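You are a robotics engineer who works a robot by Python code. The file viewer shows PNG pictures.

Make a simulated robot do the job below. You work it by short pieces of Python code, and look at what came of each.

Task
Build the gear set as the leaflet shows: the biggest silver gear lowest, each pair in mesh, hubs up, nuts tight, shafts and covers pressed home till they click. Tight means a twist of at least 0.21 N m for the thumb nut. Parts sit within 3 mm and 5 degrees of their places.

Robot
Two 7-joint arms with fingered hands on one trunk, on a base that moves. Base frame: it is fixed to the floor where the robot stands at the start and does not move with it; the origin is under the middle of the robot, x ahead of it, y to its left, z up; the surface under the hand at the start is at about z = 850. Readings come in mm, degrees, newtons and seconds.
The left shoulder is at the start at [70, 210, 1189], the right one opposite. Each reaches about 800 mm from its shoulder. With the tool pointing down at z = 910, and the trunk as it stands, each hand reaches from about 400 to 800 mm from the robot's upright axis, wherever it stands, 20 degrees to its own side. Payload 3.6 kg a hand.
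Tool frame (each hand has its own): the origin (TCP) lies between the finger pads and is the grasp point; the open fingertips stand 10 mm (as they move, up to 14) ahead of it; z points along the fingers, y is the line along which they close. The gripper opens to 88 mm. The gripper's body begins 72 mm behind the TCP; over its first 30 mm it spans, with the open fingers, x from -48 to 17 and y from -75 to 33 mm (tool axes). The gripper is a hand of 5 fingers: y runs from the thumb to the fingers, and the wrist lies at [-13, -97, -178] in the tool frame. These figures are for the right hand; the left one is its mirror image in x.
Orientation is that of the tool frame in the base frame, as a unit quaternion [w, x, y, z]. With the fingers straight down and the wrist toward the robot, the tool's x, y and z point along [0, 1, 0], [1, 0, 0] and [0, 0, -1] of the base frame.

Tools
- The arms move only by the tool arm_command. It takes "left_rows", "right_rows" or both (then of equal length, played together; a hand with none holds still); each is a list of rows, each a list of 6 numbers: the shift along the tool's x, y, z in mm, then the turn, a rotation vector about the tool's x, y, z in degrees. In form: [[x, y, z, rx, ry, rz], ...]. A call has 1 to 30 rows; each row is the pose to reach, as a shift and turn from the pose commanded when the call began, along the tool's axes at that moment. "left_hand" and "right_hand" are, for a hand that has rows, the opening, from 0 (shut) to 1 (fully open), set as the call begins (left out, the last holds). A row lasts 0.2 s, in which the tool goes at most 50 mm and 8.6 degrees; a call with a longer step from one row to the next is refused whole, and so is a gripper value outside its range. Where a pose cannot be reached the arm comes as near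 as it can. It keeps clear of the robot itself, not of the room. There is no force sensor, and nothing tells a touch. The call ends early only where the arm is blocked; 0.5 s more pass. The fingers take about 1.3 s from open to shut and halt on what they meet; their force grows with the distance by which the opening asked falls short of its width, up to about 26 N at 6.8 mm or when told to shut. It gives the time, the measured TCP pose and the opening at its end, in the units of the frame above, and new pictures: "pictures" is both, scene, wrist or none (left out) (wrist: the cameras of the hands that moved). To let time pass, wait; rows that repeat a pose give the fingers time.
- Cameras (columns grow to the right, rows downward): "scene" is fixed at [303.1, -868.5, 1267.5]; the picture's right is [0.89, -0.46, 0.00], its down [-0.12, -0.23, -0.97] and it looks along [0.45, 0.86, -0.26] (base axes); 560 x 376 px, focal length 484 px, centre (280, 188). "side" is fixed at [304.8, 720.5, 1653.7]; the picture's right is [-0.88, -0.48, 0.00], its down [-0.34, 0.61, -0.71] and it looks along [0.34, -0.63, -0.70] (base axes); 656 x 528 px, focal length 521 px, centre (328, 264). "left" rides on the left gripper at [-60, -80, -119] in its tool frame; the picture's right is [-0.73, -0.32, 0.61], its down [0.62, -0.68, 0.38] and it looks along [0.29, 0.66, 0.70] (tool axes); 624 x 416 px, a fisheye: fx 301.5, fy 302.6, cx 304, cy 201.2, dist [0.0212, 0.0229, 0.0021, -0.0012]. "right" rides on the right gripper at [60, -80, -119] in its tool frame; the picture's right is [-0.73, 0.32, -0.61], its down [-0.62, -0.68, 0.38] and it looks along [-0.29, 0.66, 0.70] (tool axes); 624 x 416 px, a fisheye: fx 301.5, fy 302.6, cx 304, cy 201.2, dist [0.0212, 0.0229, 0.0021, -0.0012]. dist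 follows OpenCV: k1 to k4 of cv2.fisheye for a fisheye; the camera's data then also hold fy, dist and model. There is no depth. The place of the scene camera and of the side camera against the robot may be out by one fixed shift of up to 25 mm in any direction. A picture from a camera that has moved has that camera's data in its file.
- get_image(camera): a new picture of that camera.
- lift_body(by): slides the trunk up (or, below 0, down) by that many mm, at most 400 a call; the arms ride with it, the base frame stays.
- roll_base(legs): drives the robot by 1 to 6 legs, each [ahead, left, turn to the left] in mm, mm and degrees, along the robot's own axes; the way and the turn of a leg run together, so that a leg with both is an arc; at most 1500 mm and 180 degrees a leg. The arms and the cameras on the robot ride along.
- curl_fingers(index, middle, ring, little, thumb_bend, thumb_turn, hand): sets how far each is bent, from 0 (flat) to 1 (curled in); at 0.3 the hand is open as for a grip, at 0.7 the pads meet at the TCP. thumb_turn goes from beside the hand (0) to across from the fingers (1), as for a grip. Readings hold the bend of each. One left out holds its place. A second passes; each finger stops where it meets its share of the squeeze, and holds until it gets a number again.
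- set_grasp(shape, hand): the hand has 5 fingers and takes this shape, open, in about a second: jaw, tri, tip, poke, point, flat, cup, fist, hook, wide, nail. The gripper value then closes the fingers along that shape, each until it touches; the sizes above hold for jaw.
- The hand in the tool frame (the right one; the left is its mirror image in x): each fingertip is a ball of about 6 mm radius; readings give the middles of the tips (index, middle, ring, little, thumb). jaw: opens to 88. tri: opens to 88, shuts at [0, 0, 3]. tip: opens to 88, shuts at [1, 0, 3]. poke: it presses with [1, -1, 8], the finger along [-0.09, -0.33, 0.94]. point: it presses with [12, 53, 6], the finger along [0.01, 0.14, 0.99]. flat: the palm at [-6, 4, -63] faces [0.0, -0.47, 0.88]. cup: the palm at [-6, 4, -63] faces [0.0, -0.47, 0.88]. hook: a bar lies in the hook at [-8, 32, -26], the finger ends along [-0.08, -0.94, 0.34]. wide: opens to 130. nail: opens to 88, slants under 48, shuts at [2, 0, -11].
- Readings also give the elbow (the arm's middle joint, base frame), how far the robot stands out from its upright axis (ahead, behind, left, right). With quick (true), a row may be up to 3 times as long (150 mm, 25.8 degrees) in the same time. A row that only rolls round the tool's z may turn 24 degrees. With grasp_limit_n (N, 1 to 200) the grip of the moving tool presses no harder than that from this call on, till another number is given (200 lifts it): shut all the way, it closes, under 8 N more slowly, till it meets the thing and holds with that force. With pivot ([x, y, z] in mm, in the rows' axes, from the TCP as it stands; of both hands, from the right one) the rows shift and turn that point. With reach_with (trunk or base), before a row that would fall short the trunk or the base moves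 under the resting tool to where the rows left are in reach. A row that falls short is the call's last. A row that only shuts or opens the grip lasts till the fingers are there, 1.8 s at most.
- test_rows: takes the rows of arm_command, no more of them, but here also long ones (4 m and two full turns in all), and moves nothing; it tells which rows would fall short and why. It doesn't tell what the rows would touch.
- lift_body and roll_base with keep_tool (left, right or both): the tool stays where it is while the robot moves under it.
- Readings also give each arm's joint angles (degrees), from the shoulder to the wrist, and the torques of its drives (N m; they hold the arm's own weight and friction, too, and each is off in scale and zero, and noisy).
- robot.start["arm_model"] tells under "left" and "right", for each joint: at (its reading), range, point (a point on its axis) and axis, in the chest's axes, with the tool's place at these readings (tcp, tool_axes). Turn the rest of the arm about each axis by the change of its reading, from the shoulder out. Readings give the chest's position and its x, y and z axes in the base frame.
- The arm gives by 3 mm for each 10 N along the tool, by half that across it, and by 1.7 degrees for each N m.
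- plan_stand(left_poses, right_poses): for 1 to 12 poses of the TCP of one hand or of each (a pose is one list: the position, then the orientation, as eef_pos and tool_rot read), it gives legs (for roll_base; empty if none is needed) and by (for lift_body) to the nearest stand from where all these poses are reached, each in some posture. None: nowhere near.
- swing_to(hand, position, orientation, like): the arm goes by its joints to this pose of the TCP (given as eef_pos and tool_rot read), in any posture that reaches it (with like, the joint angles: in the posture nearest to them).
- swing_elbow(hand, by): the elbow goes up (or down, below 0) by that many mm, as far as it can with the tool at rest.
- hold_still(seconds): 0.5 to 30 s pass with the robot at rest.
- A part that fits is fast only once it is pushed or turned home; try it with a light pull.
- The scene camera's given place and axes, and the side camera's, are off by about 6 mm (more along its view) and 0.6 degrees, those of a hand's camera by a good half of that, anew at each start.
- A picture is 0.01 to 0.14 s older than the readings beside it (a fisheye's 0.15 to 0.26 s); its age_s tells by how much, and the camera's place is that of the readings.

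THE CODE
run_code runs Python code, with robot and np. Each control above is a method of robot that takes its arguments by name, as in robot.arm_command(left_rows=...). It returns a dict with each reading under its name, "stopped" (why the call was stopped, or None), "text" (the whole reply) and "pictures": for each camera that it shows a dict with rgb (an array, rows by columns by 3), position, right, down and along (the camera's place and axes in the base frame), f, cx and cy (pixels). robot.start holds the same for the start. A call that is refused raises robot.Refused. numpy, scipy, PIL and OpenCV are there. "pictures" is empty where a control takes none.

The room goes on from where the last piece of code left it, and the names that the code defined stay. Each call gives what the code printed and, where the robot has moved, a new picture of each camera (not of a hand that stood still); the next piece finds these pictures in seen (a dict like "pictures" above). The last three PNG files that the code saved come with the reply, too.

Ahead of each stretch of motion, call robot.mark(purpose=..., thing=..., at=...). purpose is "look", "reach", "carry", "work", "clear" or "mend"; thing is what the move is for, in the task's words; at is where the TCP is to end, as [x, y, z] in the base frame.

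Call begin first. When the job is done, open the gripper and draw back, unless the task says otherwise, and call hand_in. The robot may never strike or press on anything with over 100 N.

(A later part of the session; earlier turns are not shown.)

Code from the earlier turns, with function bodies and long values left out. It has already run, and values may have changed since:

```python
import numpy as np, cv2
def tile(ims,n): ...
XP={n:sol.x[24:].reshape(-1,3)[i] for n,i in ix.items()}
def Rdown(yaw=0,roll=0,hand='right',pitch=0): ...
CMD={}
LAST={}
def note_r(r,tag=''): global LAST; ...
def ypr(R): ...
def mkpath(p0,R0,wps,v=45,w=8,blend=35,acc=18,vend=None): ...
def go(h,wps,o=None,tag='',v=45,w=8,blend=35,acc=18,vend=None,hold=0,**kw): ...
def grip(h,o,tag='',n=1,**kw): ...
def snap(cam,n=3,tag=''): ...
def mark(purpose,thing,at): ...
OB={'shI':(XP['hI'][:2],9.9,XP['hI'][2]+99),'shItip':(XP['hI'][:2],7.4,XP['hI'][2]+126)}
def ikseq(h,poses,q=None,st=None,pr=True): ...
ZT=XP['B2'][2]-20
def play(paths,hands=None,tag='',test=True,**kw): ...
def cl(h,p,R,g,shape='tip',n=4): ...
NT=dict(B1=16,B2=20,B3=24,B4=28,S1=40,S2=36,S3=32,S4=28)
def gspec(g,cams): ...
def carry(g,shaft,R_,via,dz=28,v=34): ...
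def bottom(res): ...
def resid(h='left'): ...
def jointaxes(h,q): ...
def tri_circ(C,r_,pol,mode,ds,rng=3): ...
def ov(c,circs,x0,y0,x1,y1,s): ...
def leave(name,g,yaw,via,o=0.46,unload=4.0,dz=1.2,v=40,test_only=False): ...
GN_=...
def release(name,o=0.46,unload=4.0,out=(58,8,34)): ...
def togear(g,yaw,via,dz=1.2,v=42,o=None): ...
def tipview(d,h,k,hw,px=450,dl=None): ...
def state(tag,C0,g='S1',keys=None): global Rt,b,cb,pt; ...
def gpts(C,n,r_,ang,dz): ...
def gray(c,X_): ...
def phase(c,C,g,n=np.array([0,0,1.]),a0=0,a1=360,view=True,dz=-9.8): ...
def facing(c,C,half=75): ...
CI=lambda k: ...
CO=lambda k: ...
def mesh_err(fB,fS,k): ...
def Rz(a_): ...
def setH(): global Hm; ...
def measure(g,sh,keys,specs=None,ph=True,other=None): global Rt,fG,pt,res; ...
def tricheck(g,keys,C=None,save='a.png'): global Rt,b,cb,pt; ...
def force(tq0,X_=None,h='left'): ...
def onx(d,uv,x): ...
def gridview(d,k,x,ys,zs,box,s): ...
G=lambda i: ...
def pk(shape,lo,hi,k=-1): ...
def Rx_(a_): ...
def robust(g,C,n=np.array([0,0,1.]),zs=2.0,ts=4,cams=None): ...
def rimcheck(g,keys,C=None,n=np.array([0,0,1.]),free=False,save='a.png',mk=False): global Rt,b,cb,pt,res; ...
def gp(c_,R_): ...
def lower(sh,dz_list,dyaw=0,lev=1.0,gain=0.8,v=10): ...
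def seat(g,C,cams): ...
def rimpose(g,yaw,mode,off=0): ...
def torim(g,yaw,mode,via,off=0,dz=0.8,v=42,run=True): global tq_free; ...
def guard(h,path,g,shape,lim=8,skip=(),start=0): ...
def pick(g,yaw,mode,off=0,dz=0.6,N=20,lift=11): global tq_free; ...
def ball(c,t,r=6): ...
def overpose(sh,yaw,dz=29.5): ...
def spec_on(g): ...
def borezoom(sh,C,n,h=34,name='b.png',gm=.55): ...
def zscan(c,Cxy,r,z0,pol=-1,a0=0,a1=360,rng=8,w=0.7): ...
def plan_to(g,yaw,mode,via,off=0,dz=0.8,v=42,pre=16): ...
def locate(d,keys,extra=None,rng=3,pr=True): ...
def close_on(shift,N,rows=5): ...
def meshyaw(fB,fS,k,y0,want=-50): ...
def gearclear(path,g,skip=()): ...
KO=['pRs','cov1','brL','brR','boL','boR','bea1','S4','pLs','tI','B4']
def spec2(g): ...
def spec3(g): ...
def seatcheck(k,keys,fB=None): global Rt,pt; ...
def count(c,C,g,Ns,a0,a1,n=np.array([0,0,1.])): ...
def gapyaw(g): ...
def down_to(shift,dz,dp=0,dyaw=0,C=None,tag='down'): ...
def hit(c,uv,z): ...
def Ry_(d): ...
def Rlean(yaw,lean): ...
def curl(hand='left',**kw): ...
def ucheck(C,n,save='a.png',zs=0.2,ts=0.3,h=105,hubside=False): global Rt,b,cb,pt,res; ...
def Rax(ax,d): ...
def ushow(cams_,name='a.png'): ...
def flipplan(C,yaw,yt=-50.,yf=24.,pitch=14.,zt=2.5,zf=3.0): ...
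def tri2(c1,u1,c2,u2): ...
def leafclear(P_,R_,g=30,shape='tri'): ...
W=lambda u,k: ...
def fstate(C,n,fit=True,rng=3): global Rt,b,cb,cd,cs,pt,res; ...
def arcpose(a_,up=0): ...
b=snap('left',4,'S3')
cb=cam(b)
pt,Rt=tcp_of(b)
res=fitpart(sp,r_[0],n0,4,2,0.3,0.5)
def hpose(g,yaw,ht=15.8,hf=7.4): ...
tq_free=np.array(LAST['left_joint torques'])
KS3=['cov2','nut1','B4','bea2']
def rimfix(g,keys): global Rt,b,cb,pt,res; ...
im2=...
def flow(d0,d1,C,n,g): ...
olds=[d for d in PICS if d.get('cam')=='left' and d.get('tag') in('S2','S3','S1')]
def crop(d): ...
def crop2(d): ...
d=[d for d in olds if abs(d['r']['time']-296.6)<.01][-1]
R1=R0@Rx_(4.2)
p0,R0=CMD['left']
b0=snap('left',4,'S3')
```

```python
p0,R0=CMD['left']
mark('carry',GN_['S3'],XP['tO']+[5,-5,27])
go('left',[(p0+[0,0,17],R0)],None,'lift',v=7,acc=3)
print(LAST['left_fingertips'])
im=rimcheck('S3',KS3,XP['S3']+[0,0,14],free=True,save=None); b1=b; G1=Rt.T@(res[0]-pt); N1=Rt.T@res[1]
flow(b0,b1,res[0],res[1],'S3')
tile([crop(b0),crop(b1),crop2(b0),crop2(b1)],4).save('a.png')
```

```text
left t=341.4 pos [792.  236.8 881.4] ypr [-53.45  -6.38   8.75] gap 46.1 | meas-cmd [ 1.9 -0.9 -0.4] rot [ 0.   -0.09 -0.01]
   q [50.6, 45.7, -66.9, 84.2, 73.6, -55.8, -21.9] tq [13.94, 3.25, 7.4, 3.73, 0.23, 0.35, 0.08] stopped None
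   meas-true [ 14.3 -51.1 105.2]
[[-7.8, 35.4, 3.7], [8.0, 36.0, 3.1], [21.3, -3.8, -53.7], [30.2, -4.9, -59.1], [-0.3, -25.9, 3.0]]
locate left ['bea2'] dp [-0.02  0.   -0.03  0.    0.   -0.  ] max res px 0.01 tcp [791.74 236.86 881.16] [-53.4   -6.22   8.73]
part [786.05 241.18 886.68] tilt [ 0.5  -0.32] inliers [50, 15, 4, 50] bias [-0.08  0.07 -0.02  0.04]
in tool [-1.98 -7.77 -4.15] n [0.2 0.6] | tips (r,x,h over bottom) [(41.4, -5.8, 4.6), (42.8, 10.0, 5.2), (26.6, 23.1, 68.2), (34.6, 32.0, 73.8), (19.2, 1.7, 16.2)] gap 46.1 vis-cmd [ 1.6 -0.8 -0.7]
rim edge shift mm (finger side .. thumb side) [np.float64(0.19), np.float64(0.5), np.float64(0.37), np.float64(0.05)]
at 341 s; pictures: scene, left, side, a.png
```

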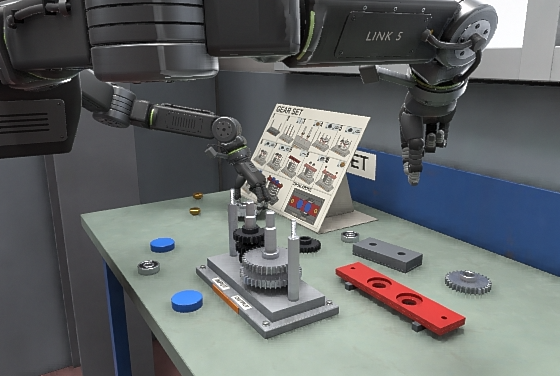

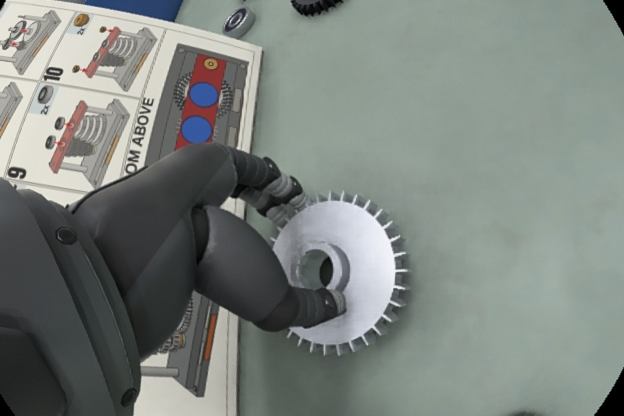

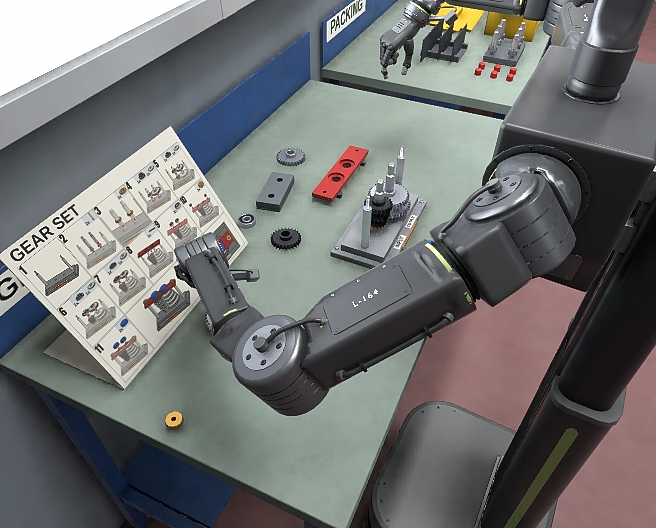

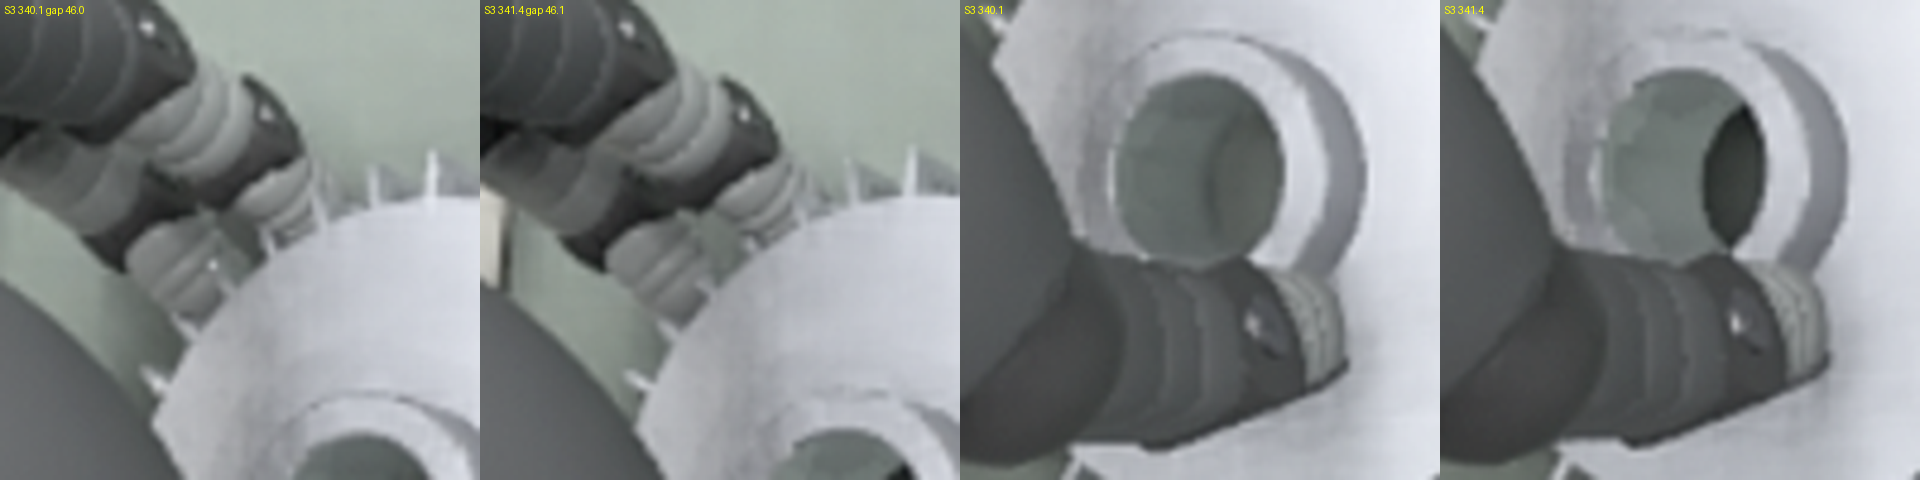

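```python
GT=G1; GN=N1
fS,_=phase(cb,res[0],'S3',res[1],**facing(cb,res[0],85),view=False)
yS=meshyaw(14.0,fS,3,ypr(Rt)[0],-52)
pe,Re=overpose('O',yS,32); print(pe,ypr(Re))
p0,R0=CMD['left']; pm=np.array([722,30,897.])
path=mkpath(p0,R0,[(p0+[-12,-40,5],Re),(pm,Re)],v=30,acc=5,blend=30)
print(len(path),gearclear(path,'S3')); guard('left',path,36,'tri',12)
ikseq('left',[path[-1]])
play({'left':path},None,'carry low')
print(LAST['left_fingertips'])
im=rimcheck('S3',['bea2','B4','cov1','bea1','rkA','rkB','brL'],CMD['left'][0]+CMD['left'][1]@GT,CMD['left'][1]@GN,free=True,save=None); b2=b
flow(b1,b2,res[0],res[1],'S3')
tile([crop(b1),crop(b2),crop2(b1),crop2(b2)],4).save('a.png')
```

```text
S3 phase 8.36 pitch 10.91 score 2.33
yaw -54.3 check 0.0
[ 648.34249613 -197.43283526 1038.10818603] [-54.26450615  -5.58970032   8.49981125]
13 [('postL', 67.5), ('studL', 72.8), ('B3', 100.9), ('B2', 104.7)]
clear [('table', np.float64(14.0), 0, [-7.0, 36.0, 3.0]), ('foot', np.float64(38.0), 12, [-7.0, 36.0, 3.0]), ('plate', np.float64(56.5), 12, [-7.0, 36.0, 3.0]), ('studL', np.float64(75.4), 12, [-60.0, -80.0, -119.0])]
    [722.  30. 897.] [ 49.  25. -71.  97.  48. -67.  12.] err 0.0 margin 14.0 elbow [ 549.  343. 1091.] wrist [ 694.   89. 1089.]
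left t=344.4 pos [723.1  27.9 895.9] ypr [-54.05  -5.24   8.41] gap 46.4 | meas-cmd [ 1.1 -2.1 -1.1] rot [-0.07 -0.38  0.17]
   q [50.8, 26.0, -74.0, 98.0, 48.4, -65.2, 13.5] tq [12.57, -1.82, 6.98, 4.43, -0.16, 0.56, 0.09] stopped None
   meas-true [ 15.5 -52.6 111.2]
[[-8.1, 36.9, 3.8], [7.3, 35.6, 4.4], [20.7, -3.8, -54.7], [30.2, -4.9, -59.1], [-1.4, -25.1, 2.2]]
locate left ['rkA', 'rkB', 'brL'] dp [ 0.35  1.7  -0.26  0.06 -0.    0.2 ] max res px 0.13 tcp [723.14  30.04 895.95] [-53.88  -5.3    8.53]
part [717.23  34.35 903.15] tilt [1.02 0.44] inliers [50, 15, 7, 50] bias [ 0.05 -0.06  0.02 -0.75]
in tool [-2.16 -8.12 -5.9 ] n [1.1 0.2] | tips (r,x,h over bottom) [(43.0, -5.5, 2.6), (42.4, 9.9, 2.7), (25.7, 22.3, 68.1), (34.1, 31.8, 72.9), (18.2, 0.7, 14.9)] gap 46.4 vis-cmd [ 1.1  0.  -1. ]
rim edge shift mm (finger side .. thumb side) [np.float64(0.34), np.float64(0.14), np.float64(-0.49), np.float64(-0.7)]
at 344 s; pictures: scene, left, side, a.png
```

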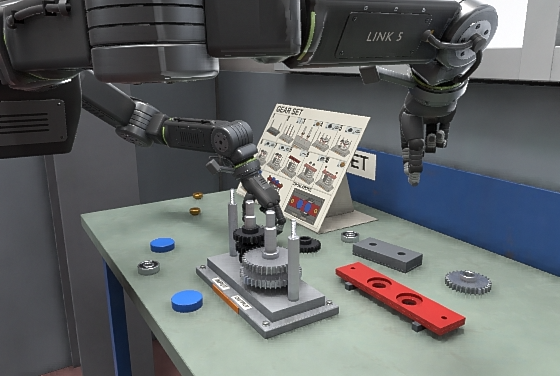

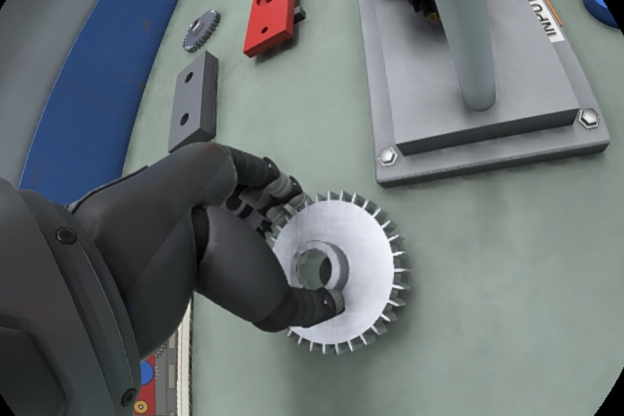

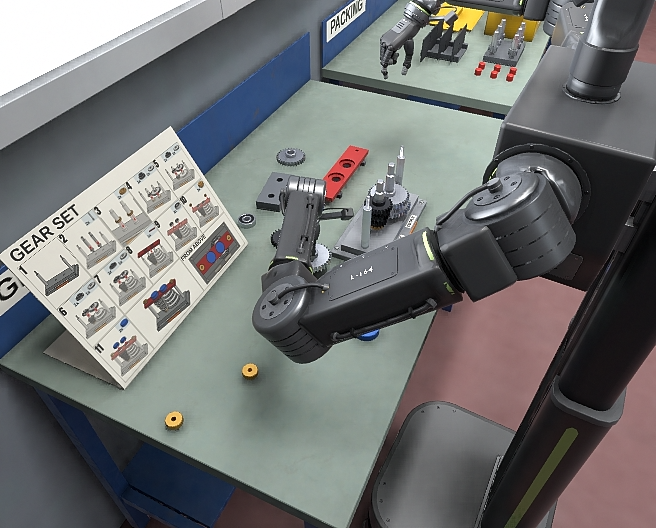

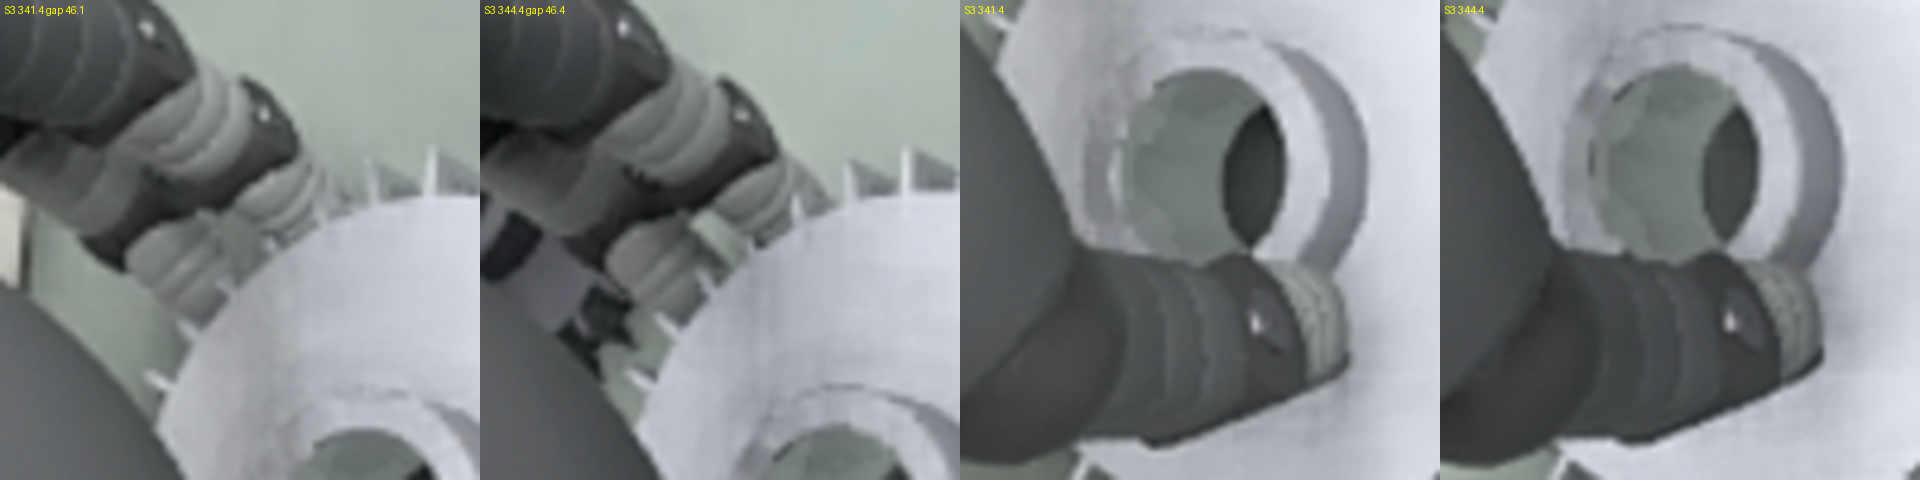

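```python
GT=G1+[0.3,0.3,0.3]; GN=N1
pe,Re=overpose('O',yS,32)
p0,R0=CMD['left']
path=mkpath(p0,R0,[(np.array([735,-20,965.]),Re),(np.array([728,-115,1050.]),Re),(pe+[22,10,12],Re),(pe,Re)],v=30,acc=5,blend=35)
print(len(path),gearclear(path,'S3')); guard('left',path,36,'tri',12); assert gearclear(path,'S3')[0][1]>9
XP['S3_1']=XP.pop('S3')
play({'left':path},None,'carry S3')
print(LAST['left_fingertips'])
measure('S3','O',KO,specs=spec2('S3'),ph=False)
flow(b2,b,res[0],res[1],'S3')
fG,im=phase(cb,res[0],'S3',res[1],**facing(cb,res[0],85)); 
print(mesh_err(14.0,fG,3))
```

```text
17 [('shOtip', 10.6), ('shItip', 21.5), ('studR', 22.4), ('postR', 36.8)]
clear [('studR', np.float64(27.9), 16, [-7.0, 40.0, -2.0]), ('shOtip', np.float64(31.5), 16, [-0.0, -36.0, 3.0]), ('table', np.float64(32.7), 0, [-7.0, 36.0, 3.0]), ('foot', np.float64(39.7), 0, [-7.0, 36.0, 3.0])]
left t=349.1 pos [ 647.  -197.4 1037.8] ypr [-54.05  -5.24   8.41] gap 45.7 | meas-cmd [-1.   0.  -0.7] rot [-0.07 -0.38  0.17]
   q [82.9, -9.8, -90.9, 86.6, 63.5, -70.5, 45.5] tq [13.71, -1.72, 8.35, 1.59, -0.37, 0.34, 0.07] stopped None
   meas-true [ 10.2 -44.9 119.2]
[[-7.9, 37.4, 3.0], [7.3, 35.6, 4.4], [20.7, -3.8, -54.7], [30.2, -4.9, -59.1], [-1.4, -25.1, 2.2]]
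locate right ['brL', 'brR', 'boL', 'boR', 'rkA', 'rkB', 'S4', 'B4', 'cov1', 'bea2', 'bea1'] dp [ 0.35 -0.28  0.72  0.02  0.07  0.01] max res px 0.35 tcp [ 737.86 -408.58 1110.36] [54.99 -0.09  0.13]
locate left ['pRs', 'cov1', 'brR', 'tI', 'B4'] dp [ 0.23 -0.08  0.16  0.03  0.05 -0.07] max res px 0.18 tcp [ 647.69 -197.95 1037.99] [-54.15  -5.3    8.45]
part [ 642.8  -193.57 1043.5 ] tilt [2.06 1.3 ] inliers [42, 22, 52, 33] bias [ 0.1  -0.19 -0.07 -0.13]
top [ 0.13 -0.58 31.94] bottom [-0.59 -1.04 11.96] tilt [2.06 1.3 ] in tool [-1.34 -7.27 -4.33] gap 45.7 resid [-1.   0.  -0.7]
rim edge shift mm (finger side .. thumb side) [np.float64(0.33), np.float64(0.05), np.float64(-0.22), np.float64(-0.36)]
S3 phase 7.64 pitch 10.91 score 2.67
0.012544215333547548
at 349 s; pictures: scene, left, side, a.png
```

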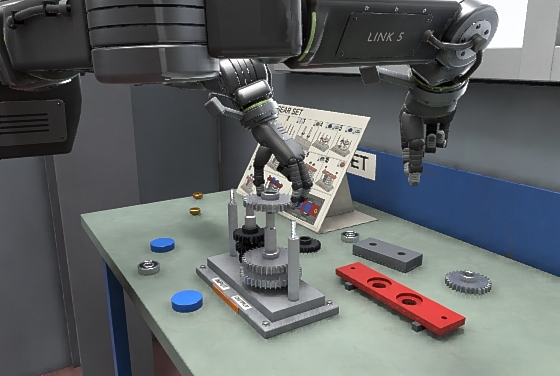

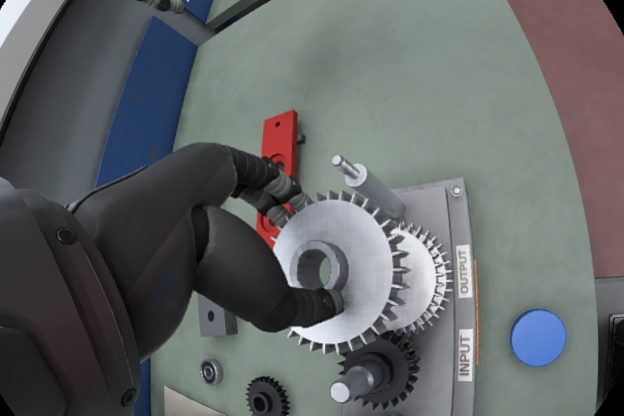

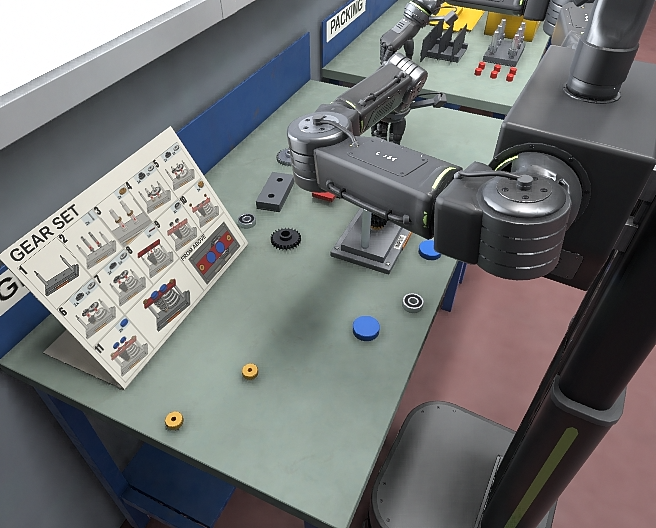

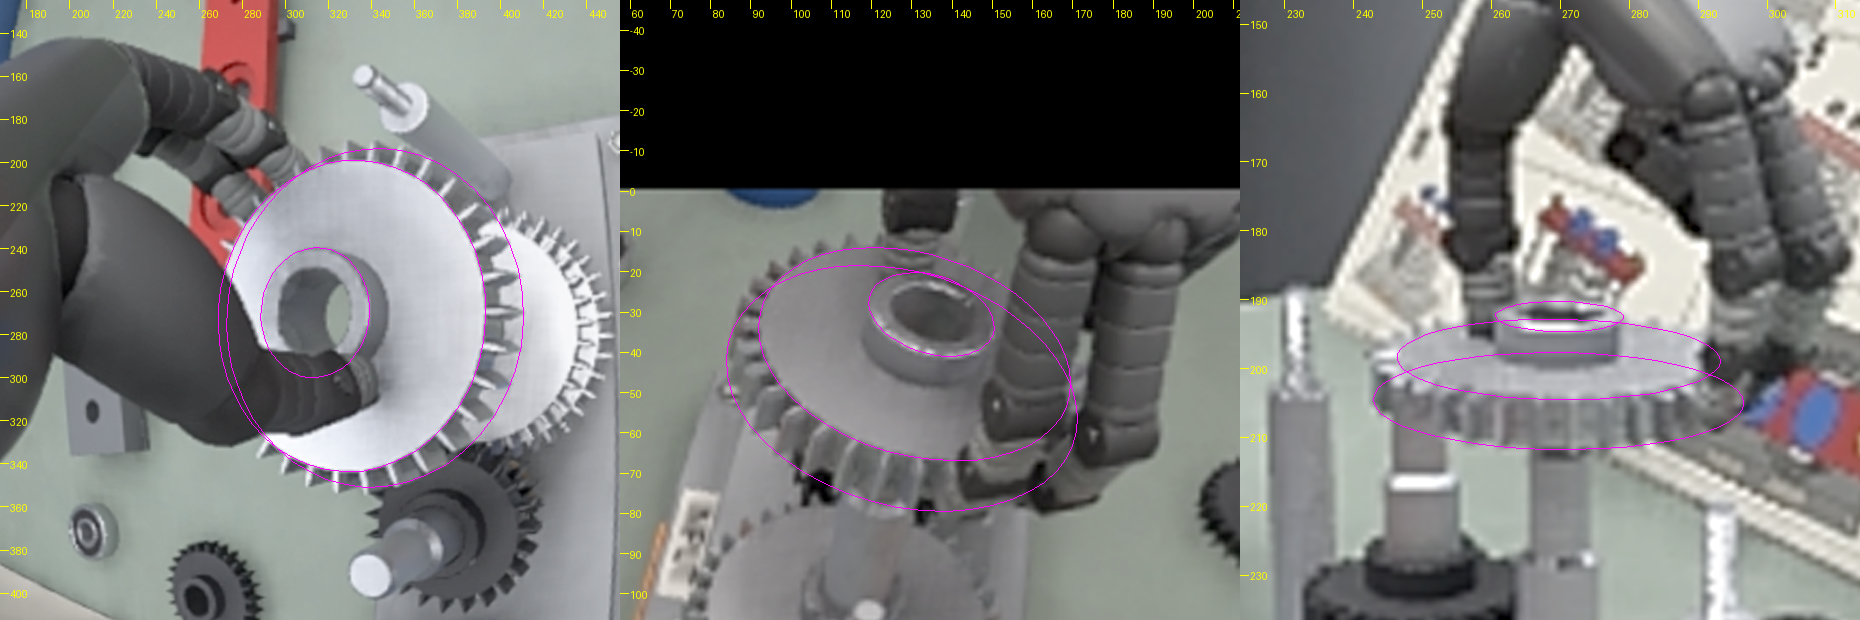

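```python
GT=Rt.T@(res[0]-pt); GN=Rt.T@res[1]
tq_free=np.array(LAST['left_joint torques'])
mark('carry',GN_['S3'],XP['tO']+[5,-5,-50])
lower('O',[-0.5],dyaw=0,gain=0.5)
print('force',force(tq_free))
measure('S3','O',KO,specs=spec3('S3'),ph=False)
borezoom('O',*res,gm=1.0)
fG,_=phase(cb,res[0],'S3',res[1],**facing(cb,res[0],85),view=False); print(mesh_err(14.0,fG,3))
print(cl('left',pt-[0,0,45],Rt,26,'tri',5))
```

```text
left t=350.5 pos [ 648.7 -197.9 1006.6] ypr [-53.69  -2.89   9.67] gap 45.2 | meas-cmd [ 0.8 -0.8  0.5] rot [-0.08 -0.38  0.07]
   q [80.6, -10.6, -94.7, 86.1, 58.6, -69.2, 47.2] tq [12.52, -2.4, 7.73, 1.33, -0.54, 0.41, 0.01] stopped None
   meas-true [ 13.3 -47.3 120.3]
force [-0.9  1.9  3.3]
locate right ['brL', 'brR', 'boL', 'boR', 'rkA', 'rkB', 'S4', 'B4', 'cov1', 'bea2', 'bea1'] dp [ 0.35 -0.31  0.71  0.02  0.07  0.  ] max res px 0.38 tcp [ 737.86 -408.56 1110.35] [54.99 -0.09  0.12]
locate left ['pRs', 'cov1', 'brR', 'tI', 'B4'] dp [-0.79  0.72  1.7  -0.01  0.02  0.  ] max res px 0.17 tcp [ 647.33 -196.86 1008.01] [-53.68  -2.92   9.75]
part [ 642.24 -192.57 1013.42] tilt [-0.01  0.11] inliers [21, 54, 44] bias [ 0.03 -0.02 -0.01]
top [-0.44  0.42  1.86] bottom [ -0.43   0.39 -18.14] tilt [-0.01  0.11] in tool [-1.31 -7.29 -4.34] gap 45.2 resid [ 0.8 -0.8  0.5]
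S3 phase 7.82 pitch 10.91 score 2.53
0.029210882000213267
[('shOtip', 2.7, [-0.0, -35.0, -49.0]), ('shO', 4.1, [-0.0, -26.0, 3.0]), ('postR', 15.0, [-8.0, 35.0, -32.0]), ('S2', 16.7, [-7.0, 26.0, 3.0]), ('B3', 17.3, [-0.0, -26.0, 3.0])]
at 350 s; pictures: scene, left, side, a.png, b.png
```

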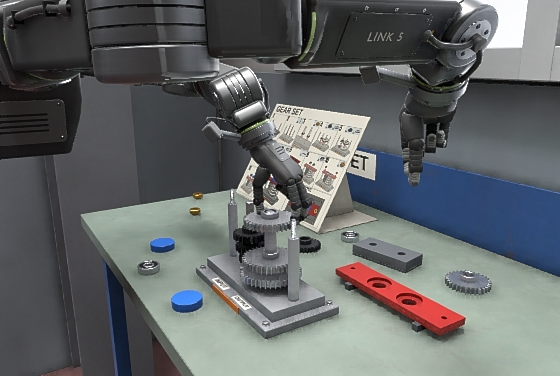

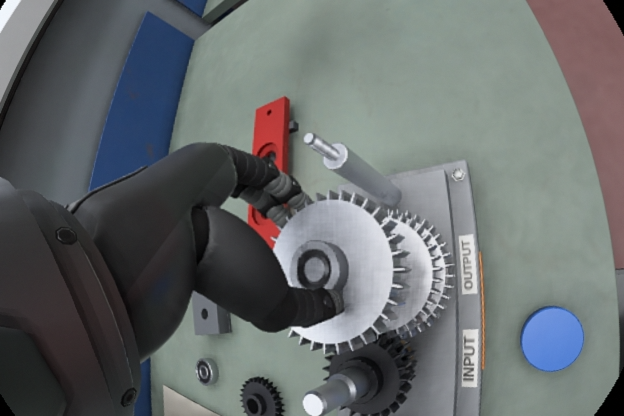

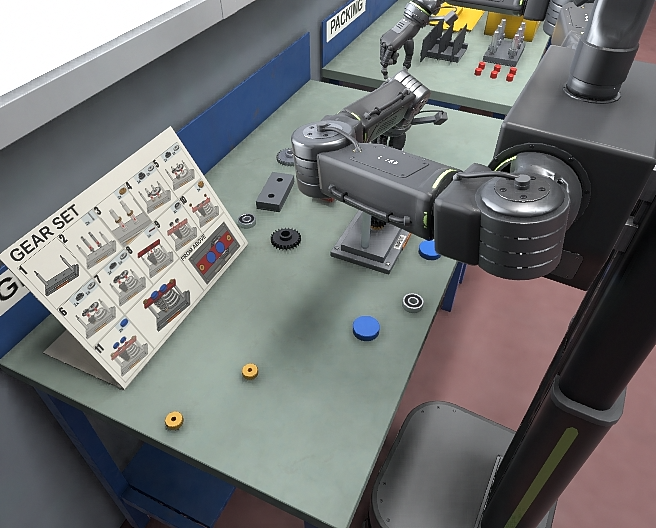

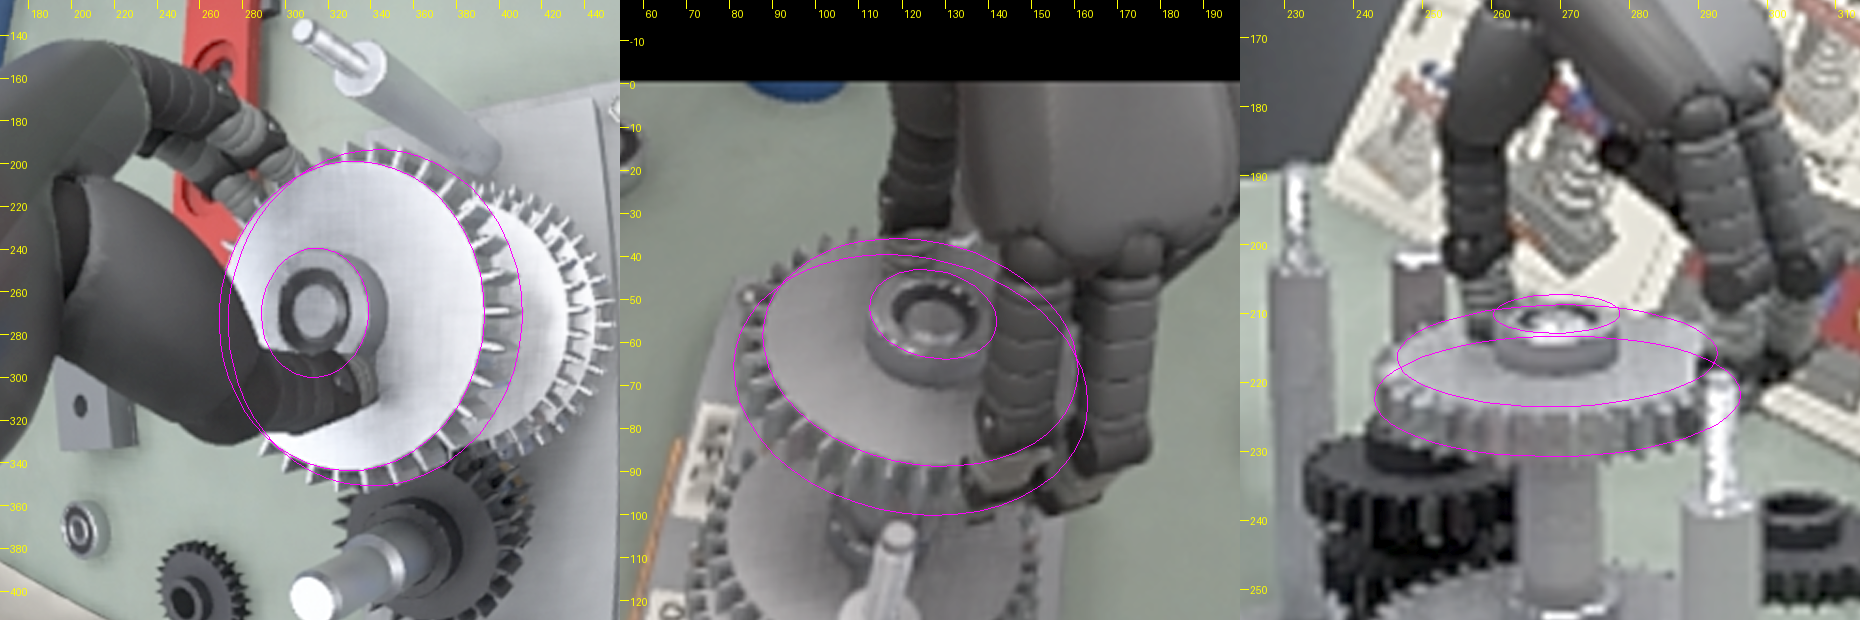

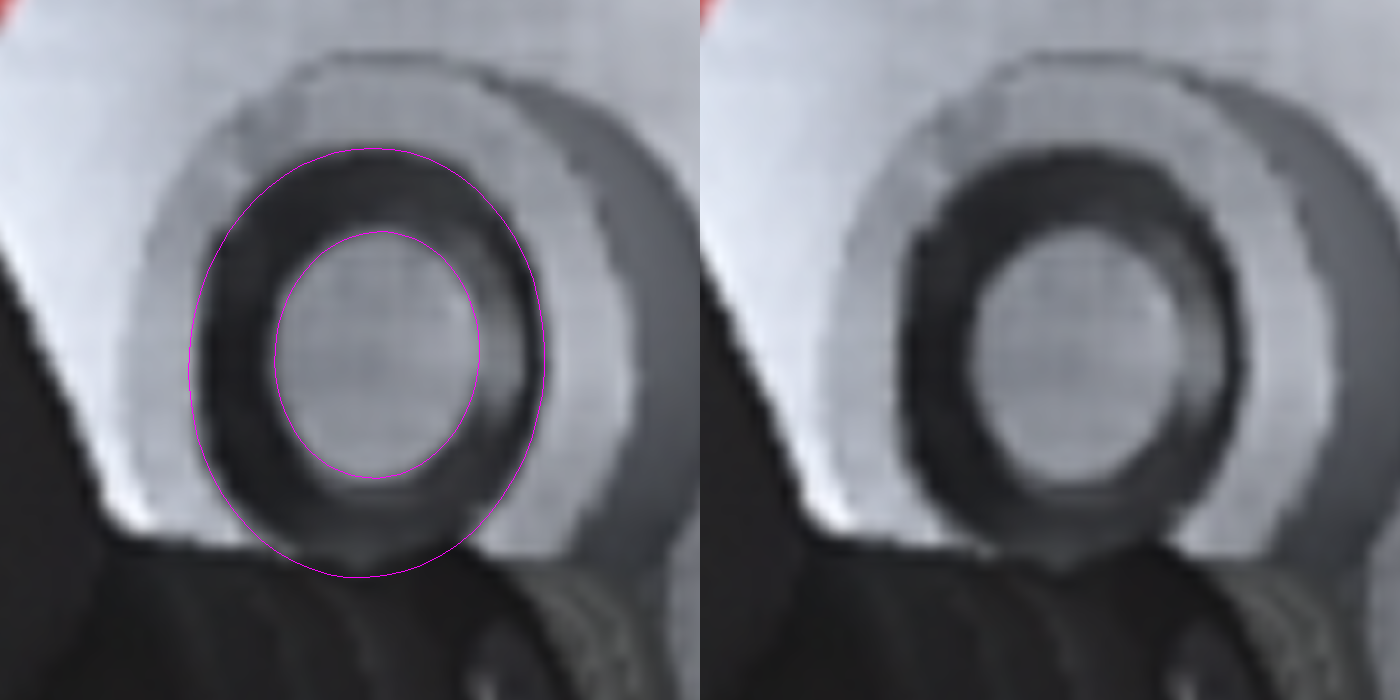

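```python
GT=Rt.T@(res[0]-pt); GN=Rt.T@res[1]
lower('O',[-4,-45],dyaw=-0.2,gain=0.6,v=9)
print('force',force(tq_free),'resid',resid().round(1),LAST['left_fingertips'])
measure('S3','O',KO,specs=spec3('S3'),ph=False)
if -48<(res[0]-XP['tO'])[2]<-38:
    p0,R0=CMD['left']
    mark('clear',GN_['S3'],p0+[0,0,80])
    grip('left',0.86,'release')
    seatcheck(3,KO)
```

```text
left t=352.3 pos [ 646.7 -198.   959.7] ypr [-53.69  -2.89   9.67] gap 45.1 | meas-cmd [-1.5 -0.6  0.4] rot [-0.19 -0.05  0.27]
   q [71.0, -10.7, -93.8, 82.9, 50.1, -69.2, 44.1] tq [12.3, -4.5, 7.9, 3.02, -0.51, 0.27, 0.05] stopped None
   meas-true [ 13.1 -49.3 120.1]
force [1.3 0.9 0.3] resid [-1.5 -0.6  0.4] [[-8.7, 35.8, 3.1], [7.3, 35.6, 4.4], [20.7, -3.8, -54.7], [30.2, -4.9, -59.1], [0.6, -24.8, 1.5]]
locate right ['brL', 'brR', 'boL', 'boR', 'rkA', 'rkB', 'S4', 'B4', 'cov1', 'bea2', 'bea1'] dp [ 0.26 -0.43  0.83  0.01  0.06 -0.  ] max res px 0.41 tcp [ 737.82 -408.64 1110.47] [54.98 -0.08  0.12]
locate left ['pRs', 'cov1', 'boR'] dp [ 0.79  1.31  1.17  0.   -0.03  0.06] max res px 0.23 tcp [ 647.77 -196.73  960.4 ] [-53.63  -2.86   9.72]
part [ 642.42 -192.32  965.96] tilt [0.04 0.26] inliers [17, 49, 37] bias [ 0.04 -0.07 -0.08]
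top [ -0.25   0.68 -45.6 ] bottom [ -0.27   0.59 -65.6 ] tilt [0.04 0.26] in tool [-1.42 -7.56 -4.46] gap 45.1 resid [-1.5 -0.6  0.4]
left t=354.0 pos [ 647.6 -196.7  959.7] ypr [-53.69  -2.89   9.67] gap 79.2 | meas-cmd [-0.6  0.7  0.4] rot [-0.19 -0.05  0.27]
   q [71.0, -10.6, -93.8, 83.0, 50.1, -69.2, 44.0] tq [11.19, -3.74, 6.08, 2.22, -0.28, 0.17, 0.03] stopped None
locate right ['brL', 'brR', 'boL', 'boR', 'rkA', 'rkB', 'S4', 'B4', 'cov1', 'bea2', 'bea1'] dp [ 0.43 -0.34  0.66  0.01  0.07  0.01] max res px 0.45 tcp [ 737.69 -408.45 1110.4 ] [54.99 -0.08  0.12]
locate left ['pRs', 'cov1', 'brR', 'boL', 'boR'] dp [-0.15  1.17  0.01  0.04 -0.05  0.08] max res px 0.42 tcp [ 647.55 -196.33  959.28] [-53.64  -2.91   9.81]
part [ 642.2  -192.74  964.8 ] tilt [-0.24 -0.44] inliers [39, 39, 31] bias [ 0.07 -0.06 -0.16]
S3 off seat [-0.47  0.24  0.45]
S3 phase 7.64 pitch 10.91 score 1.57
B3 phase 14.09 pitch 15.65 score 1.75
mesh 0.02
at 354 s; pictures: scene, left, side, a.png, b.png
```

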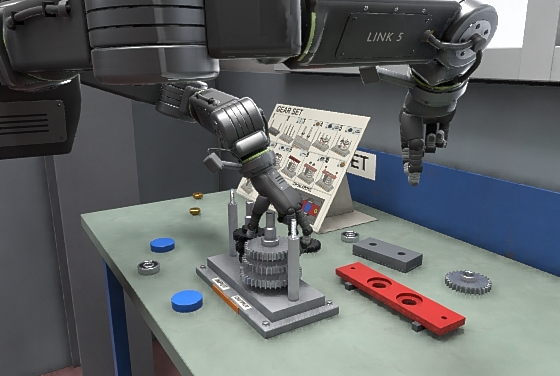

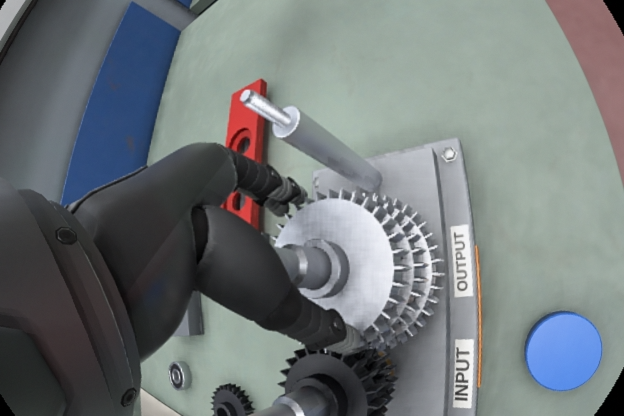

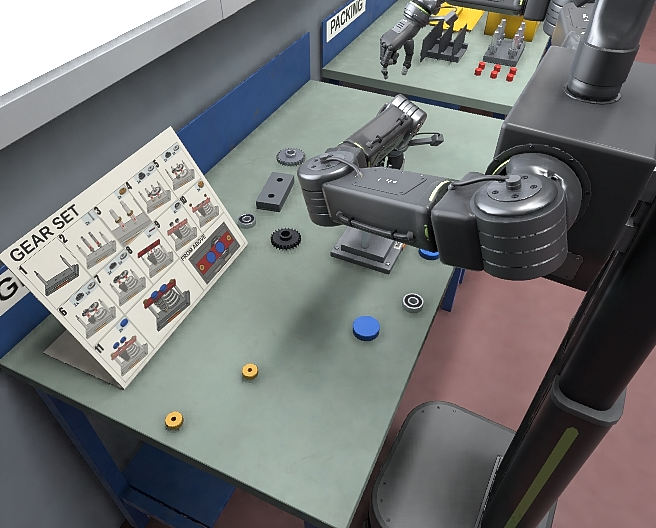

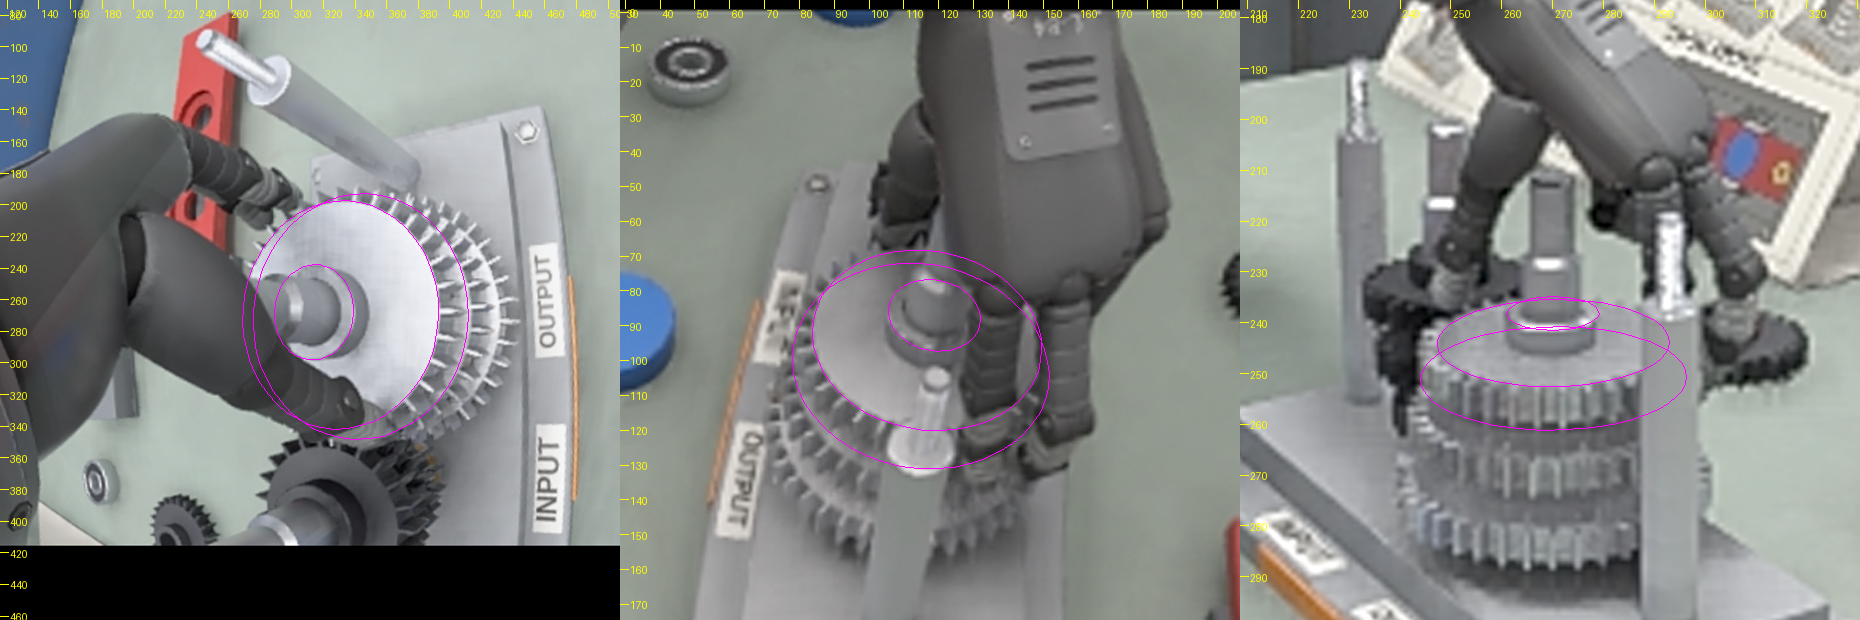

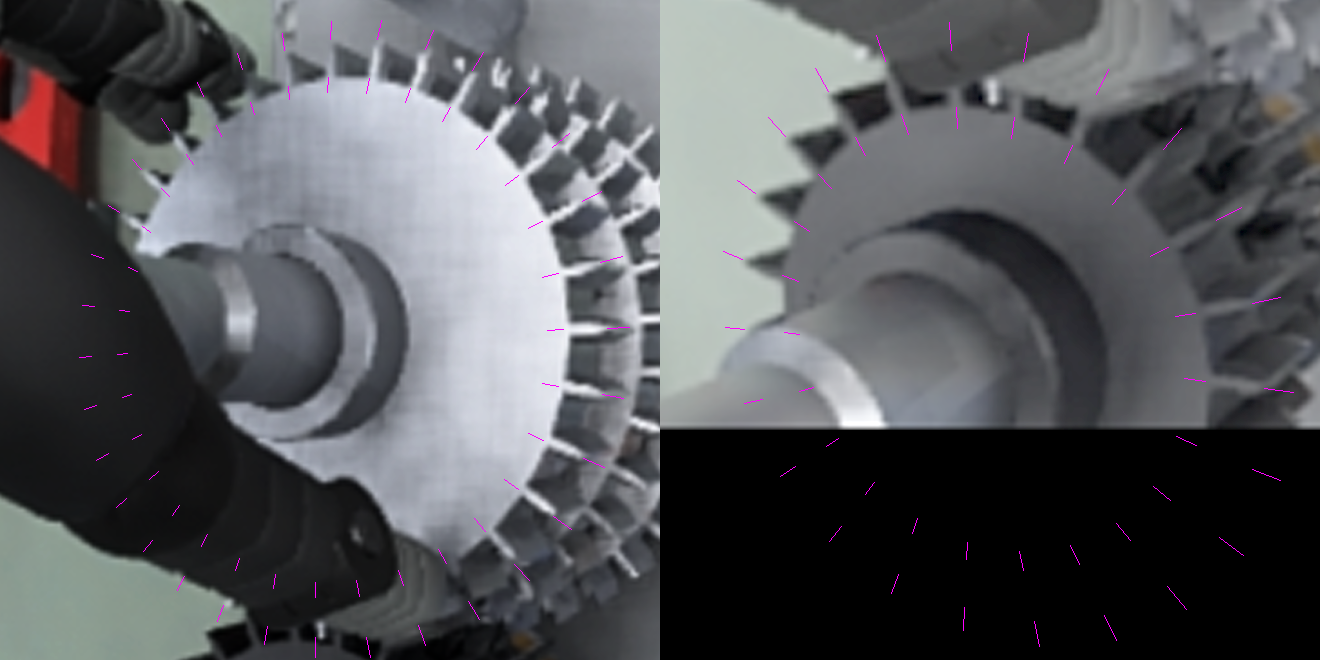

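```python
OB['S3']=(XP['hO'][:2],43.75,884.35+70.3)
p0,R0=CMD['left']; CMD['left']=(p0+0.5*(pt-p0),R0); p0,R0=CMD['left']
def hpose(g,yaw):
    """deep hold: returns the touch-down pose, the further sink while closing, the opening"""
    R_=Rdown(yaw); Rt_=NT[g]*1.25+2.5; span=Rt_-1.8+19.3
    ph=np.degrees(np.arcsin(11.4/span)); s=np.sin(np.radians(ph)); yo=min(49.5,Rt_+2.0); yc=yo-Rt_-8.0
    Hc=16.2+3-(19.3-yc)*s; Ho=4.6+3.1+yo*s
    return np.r_[XP[g][:2],ZT+Ho]-R_@np.array([0,yc,0]),R_@Rx_(ph),min((2*yo-12)/88,1),Ho-Hc+1.2
p,Rg,o,sink=hpose('B4',-45); print(p,ypr(Rg),o,sink,leafclear(p,Rg,37))
path=mkpath(p0,R0,[(p0+[0,0,84],R0),(np.array([745,-110,1035.]),Rg),(p+[0,0,60],Rg),(p+[0,0,16],Rg)],v=42,acc=9,blend=30)
ikseq('left',path[2::3]+[(p,Rg)])
guard('left',path,45,'tri',6); guard('left',path,o*44+6,'tri',5); guard('left',path,o*44+6,'tri',12,start=3)
mark('reach',GN_['B4'],p)
play({'left':path},{'left':o},'to B4'); tq_free=np.array(LAST['left_joint torques'])
KB4=['rkA','rkB','brL','boL','bea2','pLs']
im=rimcheck('B4',KB4); count(cb,res[0],'B4',range(24,29),**facing(cb,res[0],70)); dy=gapyaw('B4')
_,im2=phase(cb,res[0],'B4',**facing(cb,res[0],70)); im2.save('b.png')
```

```text
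[819.64000124 -21.48365933 868.11189673] [-45.          -8.83231563   8.83231563] 0.7045454545454546 3.2280000000000006 30.696133267905914
    [ 648. -197. 1011.] [ 75. -11. -89.  85.  55. -74.  43.] err 0.0 margin 7.0 elbow [ 610.  150. 1200.] wrist [ 611. -143. 1203.]
    [ 710. -141. 1038.] [ 78.  -2. -84.  84.  61. -75.  38.] err 0.0 margin 6.0 elbow [ 623.  196. 1213.] wrist [ 677.  -91. 1232.]
    [780. -68. 985.] [ 74.   7. -85.  77.  63. -67.  26.] err 0.0 margin 14.0 elbow [ 620.  243. 1189.] wrist [ 750.  -20. 1179.]
    [820. -22. 910.] [ 68.   8. -86.  64.  64. -57.  14.] err 0.0 margin 24.0 elbow [ 609.  251. 1158.] wrist [ 789.   27. 1105.]
    [820. -21. 868.] [ 64.   6. -87.  58.  63. -53.  11.] err 0.0 margin 28.0 elbow [ 601.  238. 1140.] wrist [ 789.   27. 1063.]
clear [('S3', np.float64(0.9), 0, [-7.0, 45.0, 3.0]), ('shOtip', np.float64(10.0), 0, [21.0, -1.0, -43.0]), ('table', np.float64(12.8), 13, [-7.0, 45.0, 3.0]), ('postR', np.float64(13.1), 0, [-8.0, 44.0, -32.0])]
Traceback (most recent call last):
  File "code230", line 12, in <module>
    guard('left',path,45,'tri',6); guard('left',path,o*44+6,'tri',5); guard('left',path,o*44+6,'tri',12,start=3)
    ~~~~~^^^^^^^^^^^^^^^^^^^^^^^^
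  File "code155", line 3, in guard
    if w and w[0][1]<lim: raise RuntimeError('clearance too small: %s'%(w[0],))
                          ^^^^^^^^^^^^^^^^^^^^^^^^^^^^^^^^^^^^^^^^^^^^^^^^^^^^^
RuntimeError: clearance too small: ('S3', np.float64(0.9), 0, [-7.0, 45.0, 3.0])
at 354 s; pictures: none, as the robot has not moved
```

```python
guard('left',path,45,'tri',8,skip=('S3',)); guard('left',path,45,'tri',12,start=2)
mark('reach',GN_['B4'],p)
play({'left':path},None,'to B4'); tq_free=np.array(LAST['left_joint torques'])
KB4=['rkA','rkB','brL','boL','bea2','pLs']
im=rimcheck('B4',KB4); count(cb,res[0],'B4',range(24,29),**facing(cb,res[0],70)); dy=gapyaw('B4')
_,im2=phase(cb,res[0],'B4',**facing(cb,res[0],70)); im2.save('b.png')
```

```text
clear [('shOtip', np.float64(10.0), 0, [21.0, -1.0, -43.0]), ('table', np.float64(12.8), 13, [-7.0, 45.0, 3.0]), ('postR', np.float64(13.1), 0, [-8.0, 44.0, -32.0]), ('B3', np.float64(13.8), 0, [-0.0, -45.0, 3.0])]
clear [('table', np.float64(12.8), 11, [-7.0, 45.0, 3.0]), ('studR', np.float64(19.9), 0, [-7.0, 50.0, -18.0]), ('postR', np.float64(20.9), 0, [-7.0, 45.0, 3.0]), ('shOtip', np.float64(25.4), 0, [-0.0, -45.0, 3.0])]
left t=357.6 pos [818.4 -23.  883.2] ypr [-45.03  -8.38   8.91] gap 78.0 | meas-cmd [-1.2 -1.5 -0.9] rot [ 0.06 -0.44 -0.11]
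   q [67.8, 7.6, -91.2, 62.4, 65.2, -52.3, 15.2] tq [14.05, -2.44, 5.4, 1.96, -0.17, 0.28, 0.04] stopped None
   meas-true [ 14.1 -51.1 118. ]
locate left ['rkA', 'rkB', 'brL'] dp [-0.15  0.43  0.51 -0.03 -0.03  0.01] max res px 0.23 tcp [819.01 -23.01 884.16] [-44.97  -8.4    8.87]
part [815.11 -17.74 872.25] tilt [-0.3  -0.29] inliers [45, 43, 27, 31] bias [ 0.01  0.06 -0.47 -0.3 ]
in tool [ 0.9  -3.81 13.02] n [-0.4 -0. ] | tips (r,x,h over bottom) [(47.4, -7.9, 17.8), (49.5, 7.2, 19.9), (22.9, 20.3, 78.2), (31.0, 28.9, 83.7), (37.6, -1.1, 38.1)] gap 78.0 vis-cmd [-0.6 -1.5  0.1]
B4 [(24, '0.12'), (25, '1.29'), (26, '1.43'), (27, '0.39'), (28, '1.03')]
B4 phase 13.38 pitch 13.85 score 1.29
hand dir -45.0 turn -3.9
B4 phase 13.15 pitch 13.85 score 1.43
at 358 s; pictures: scene, left, side, a.png, b.png
```

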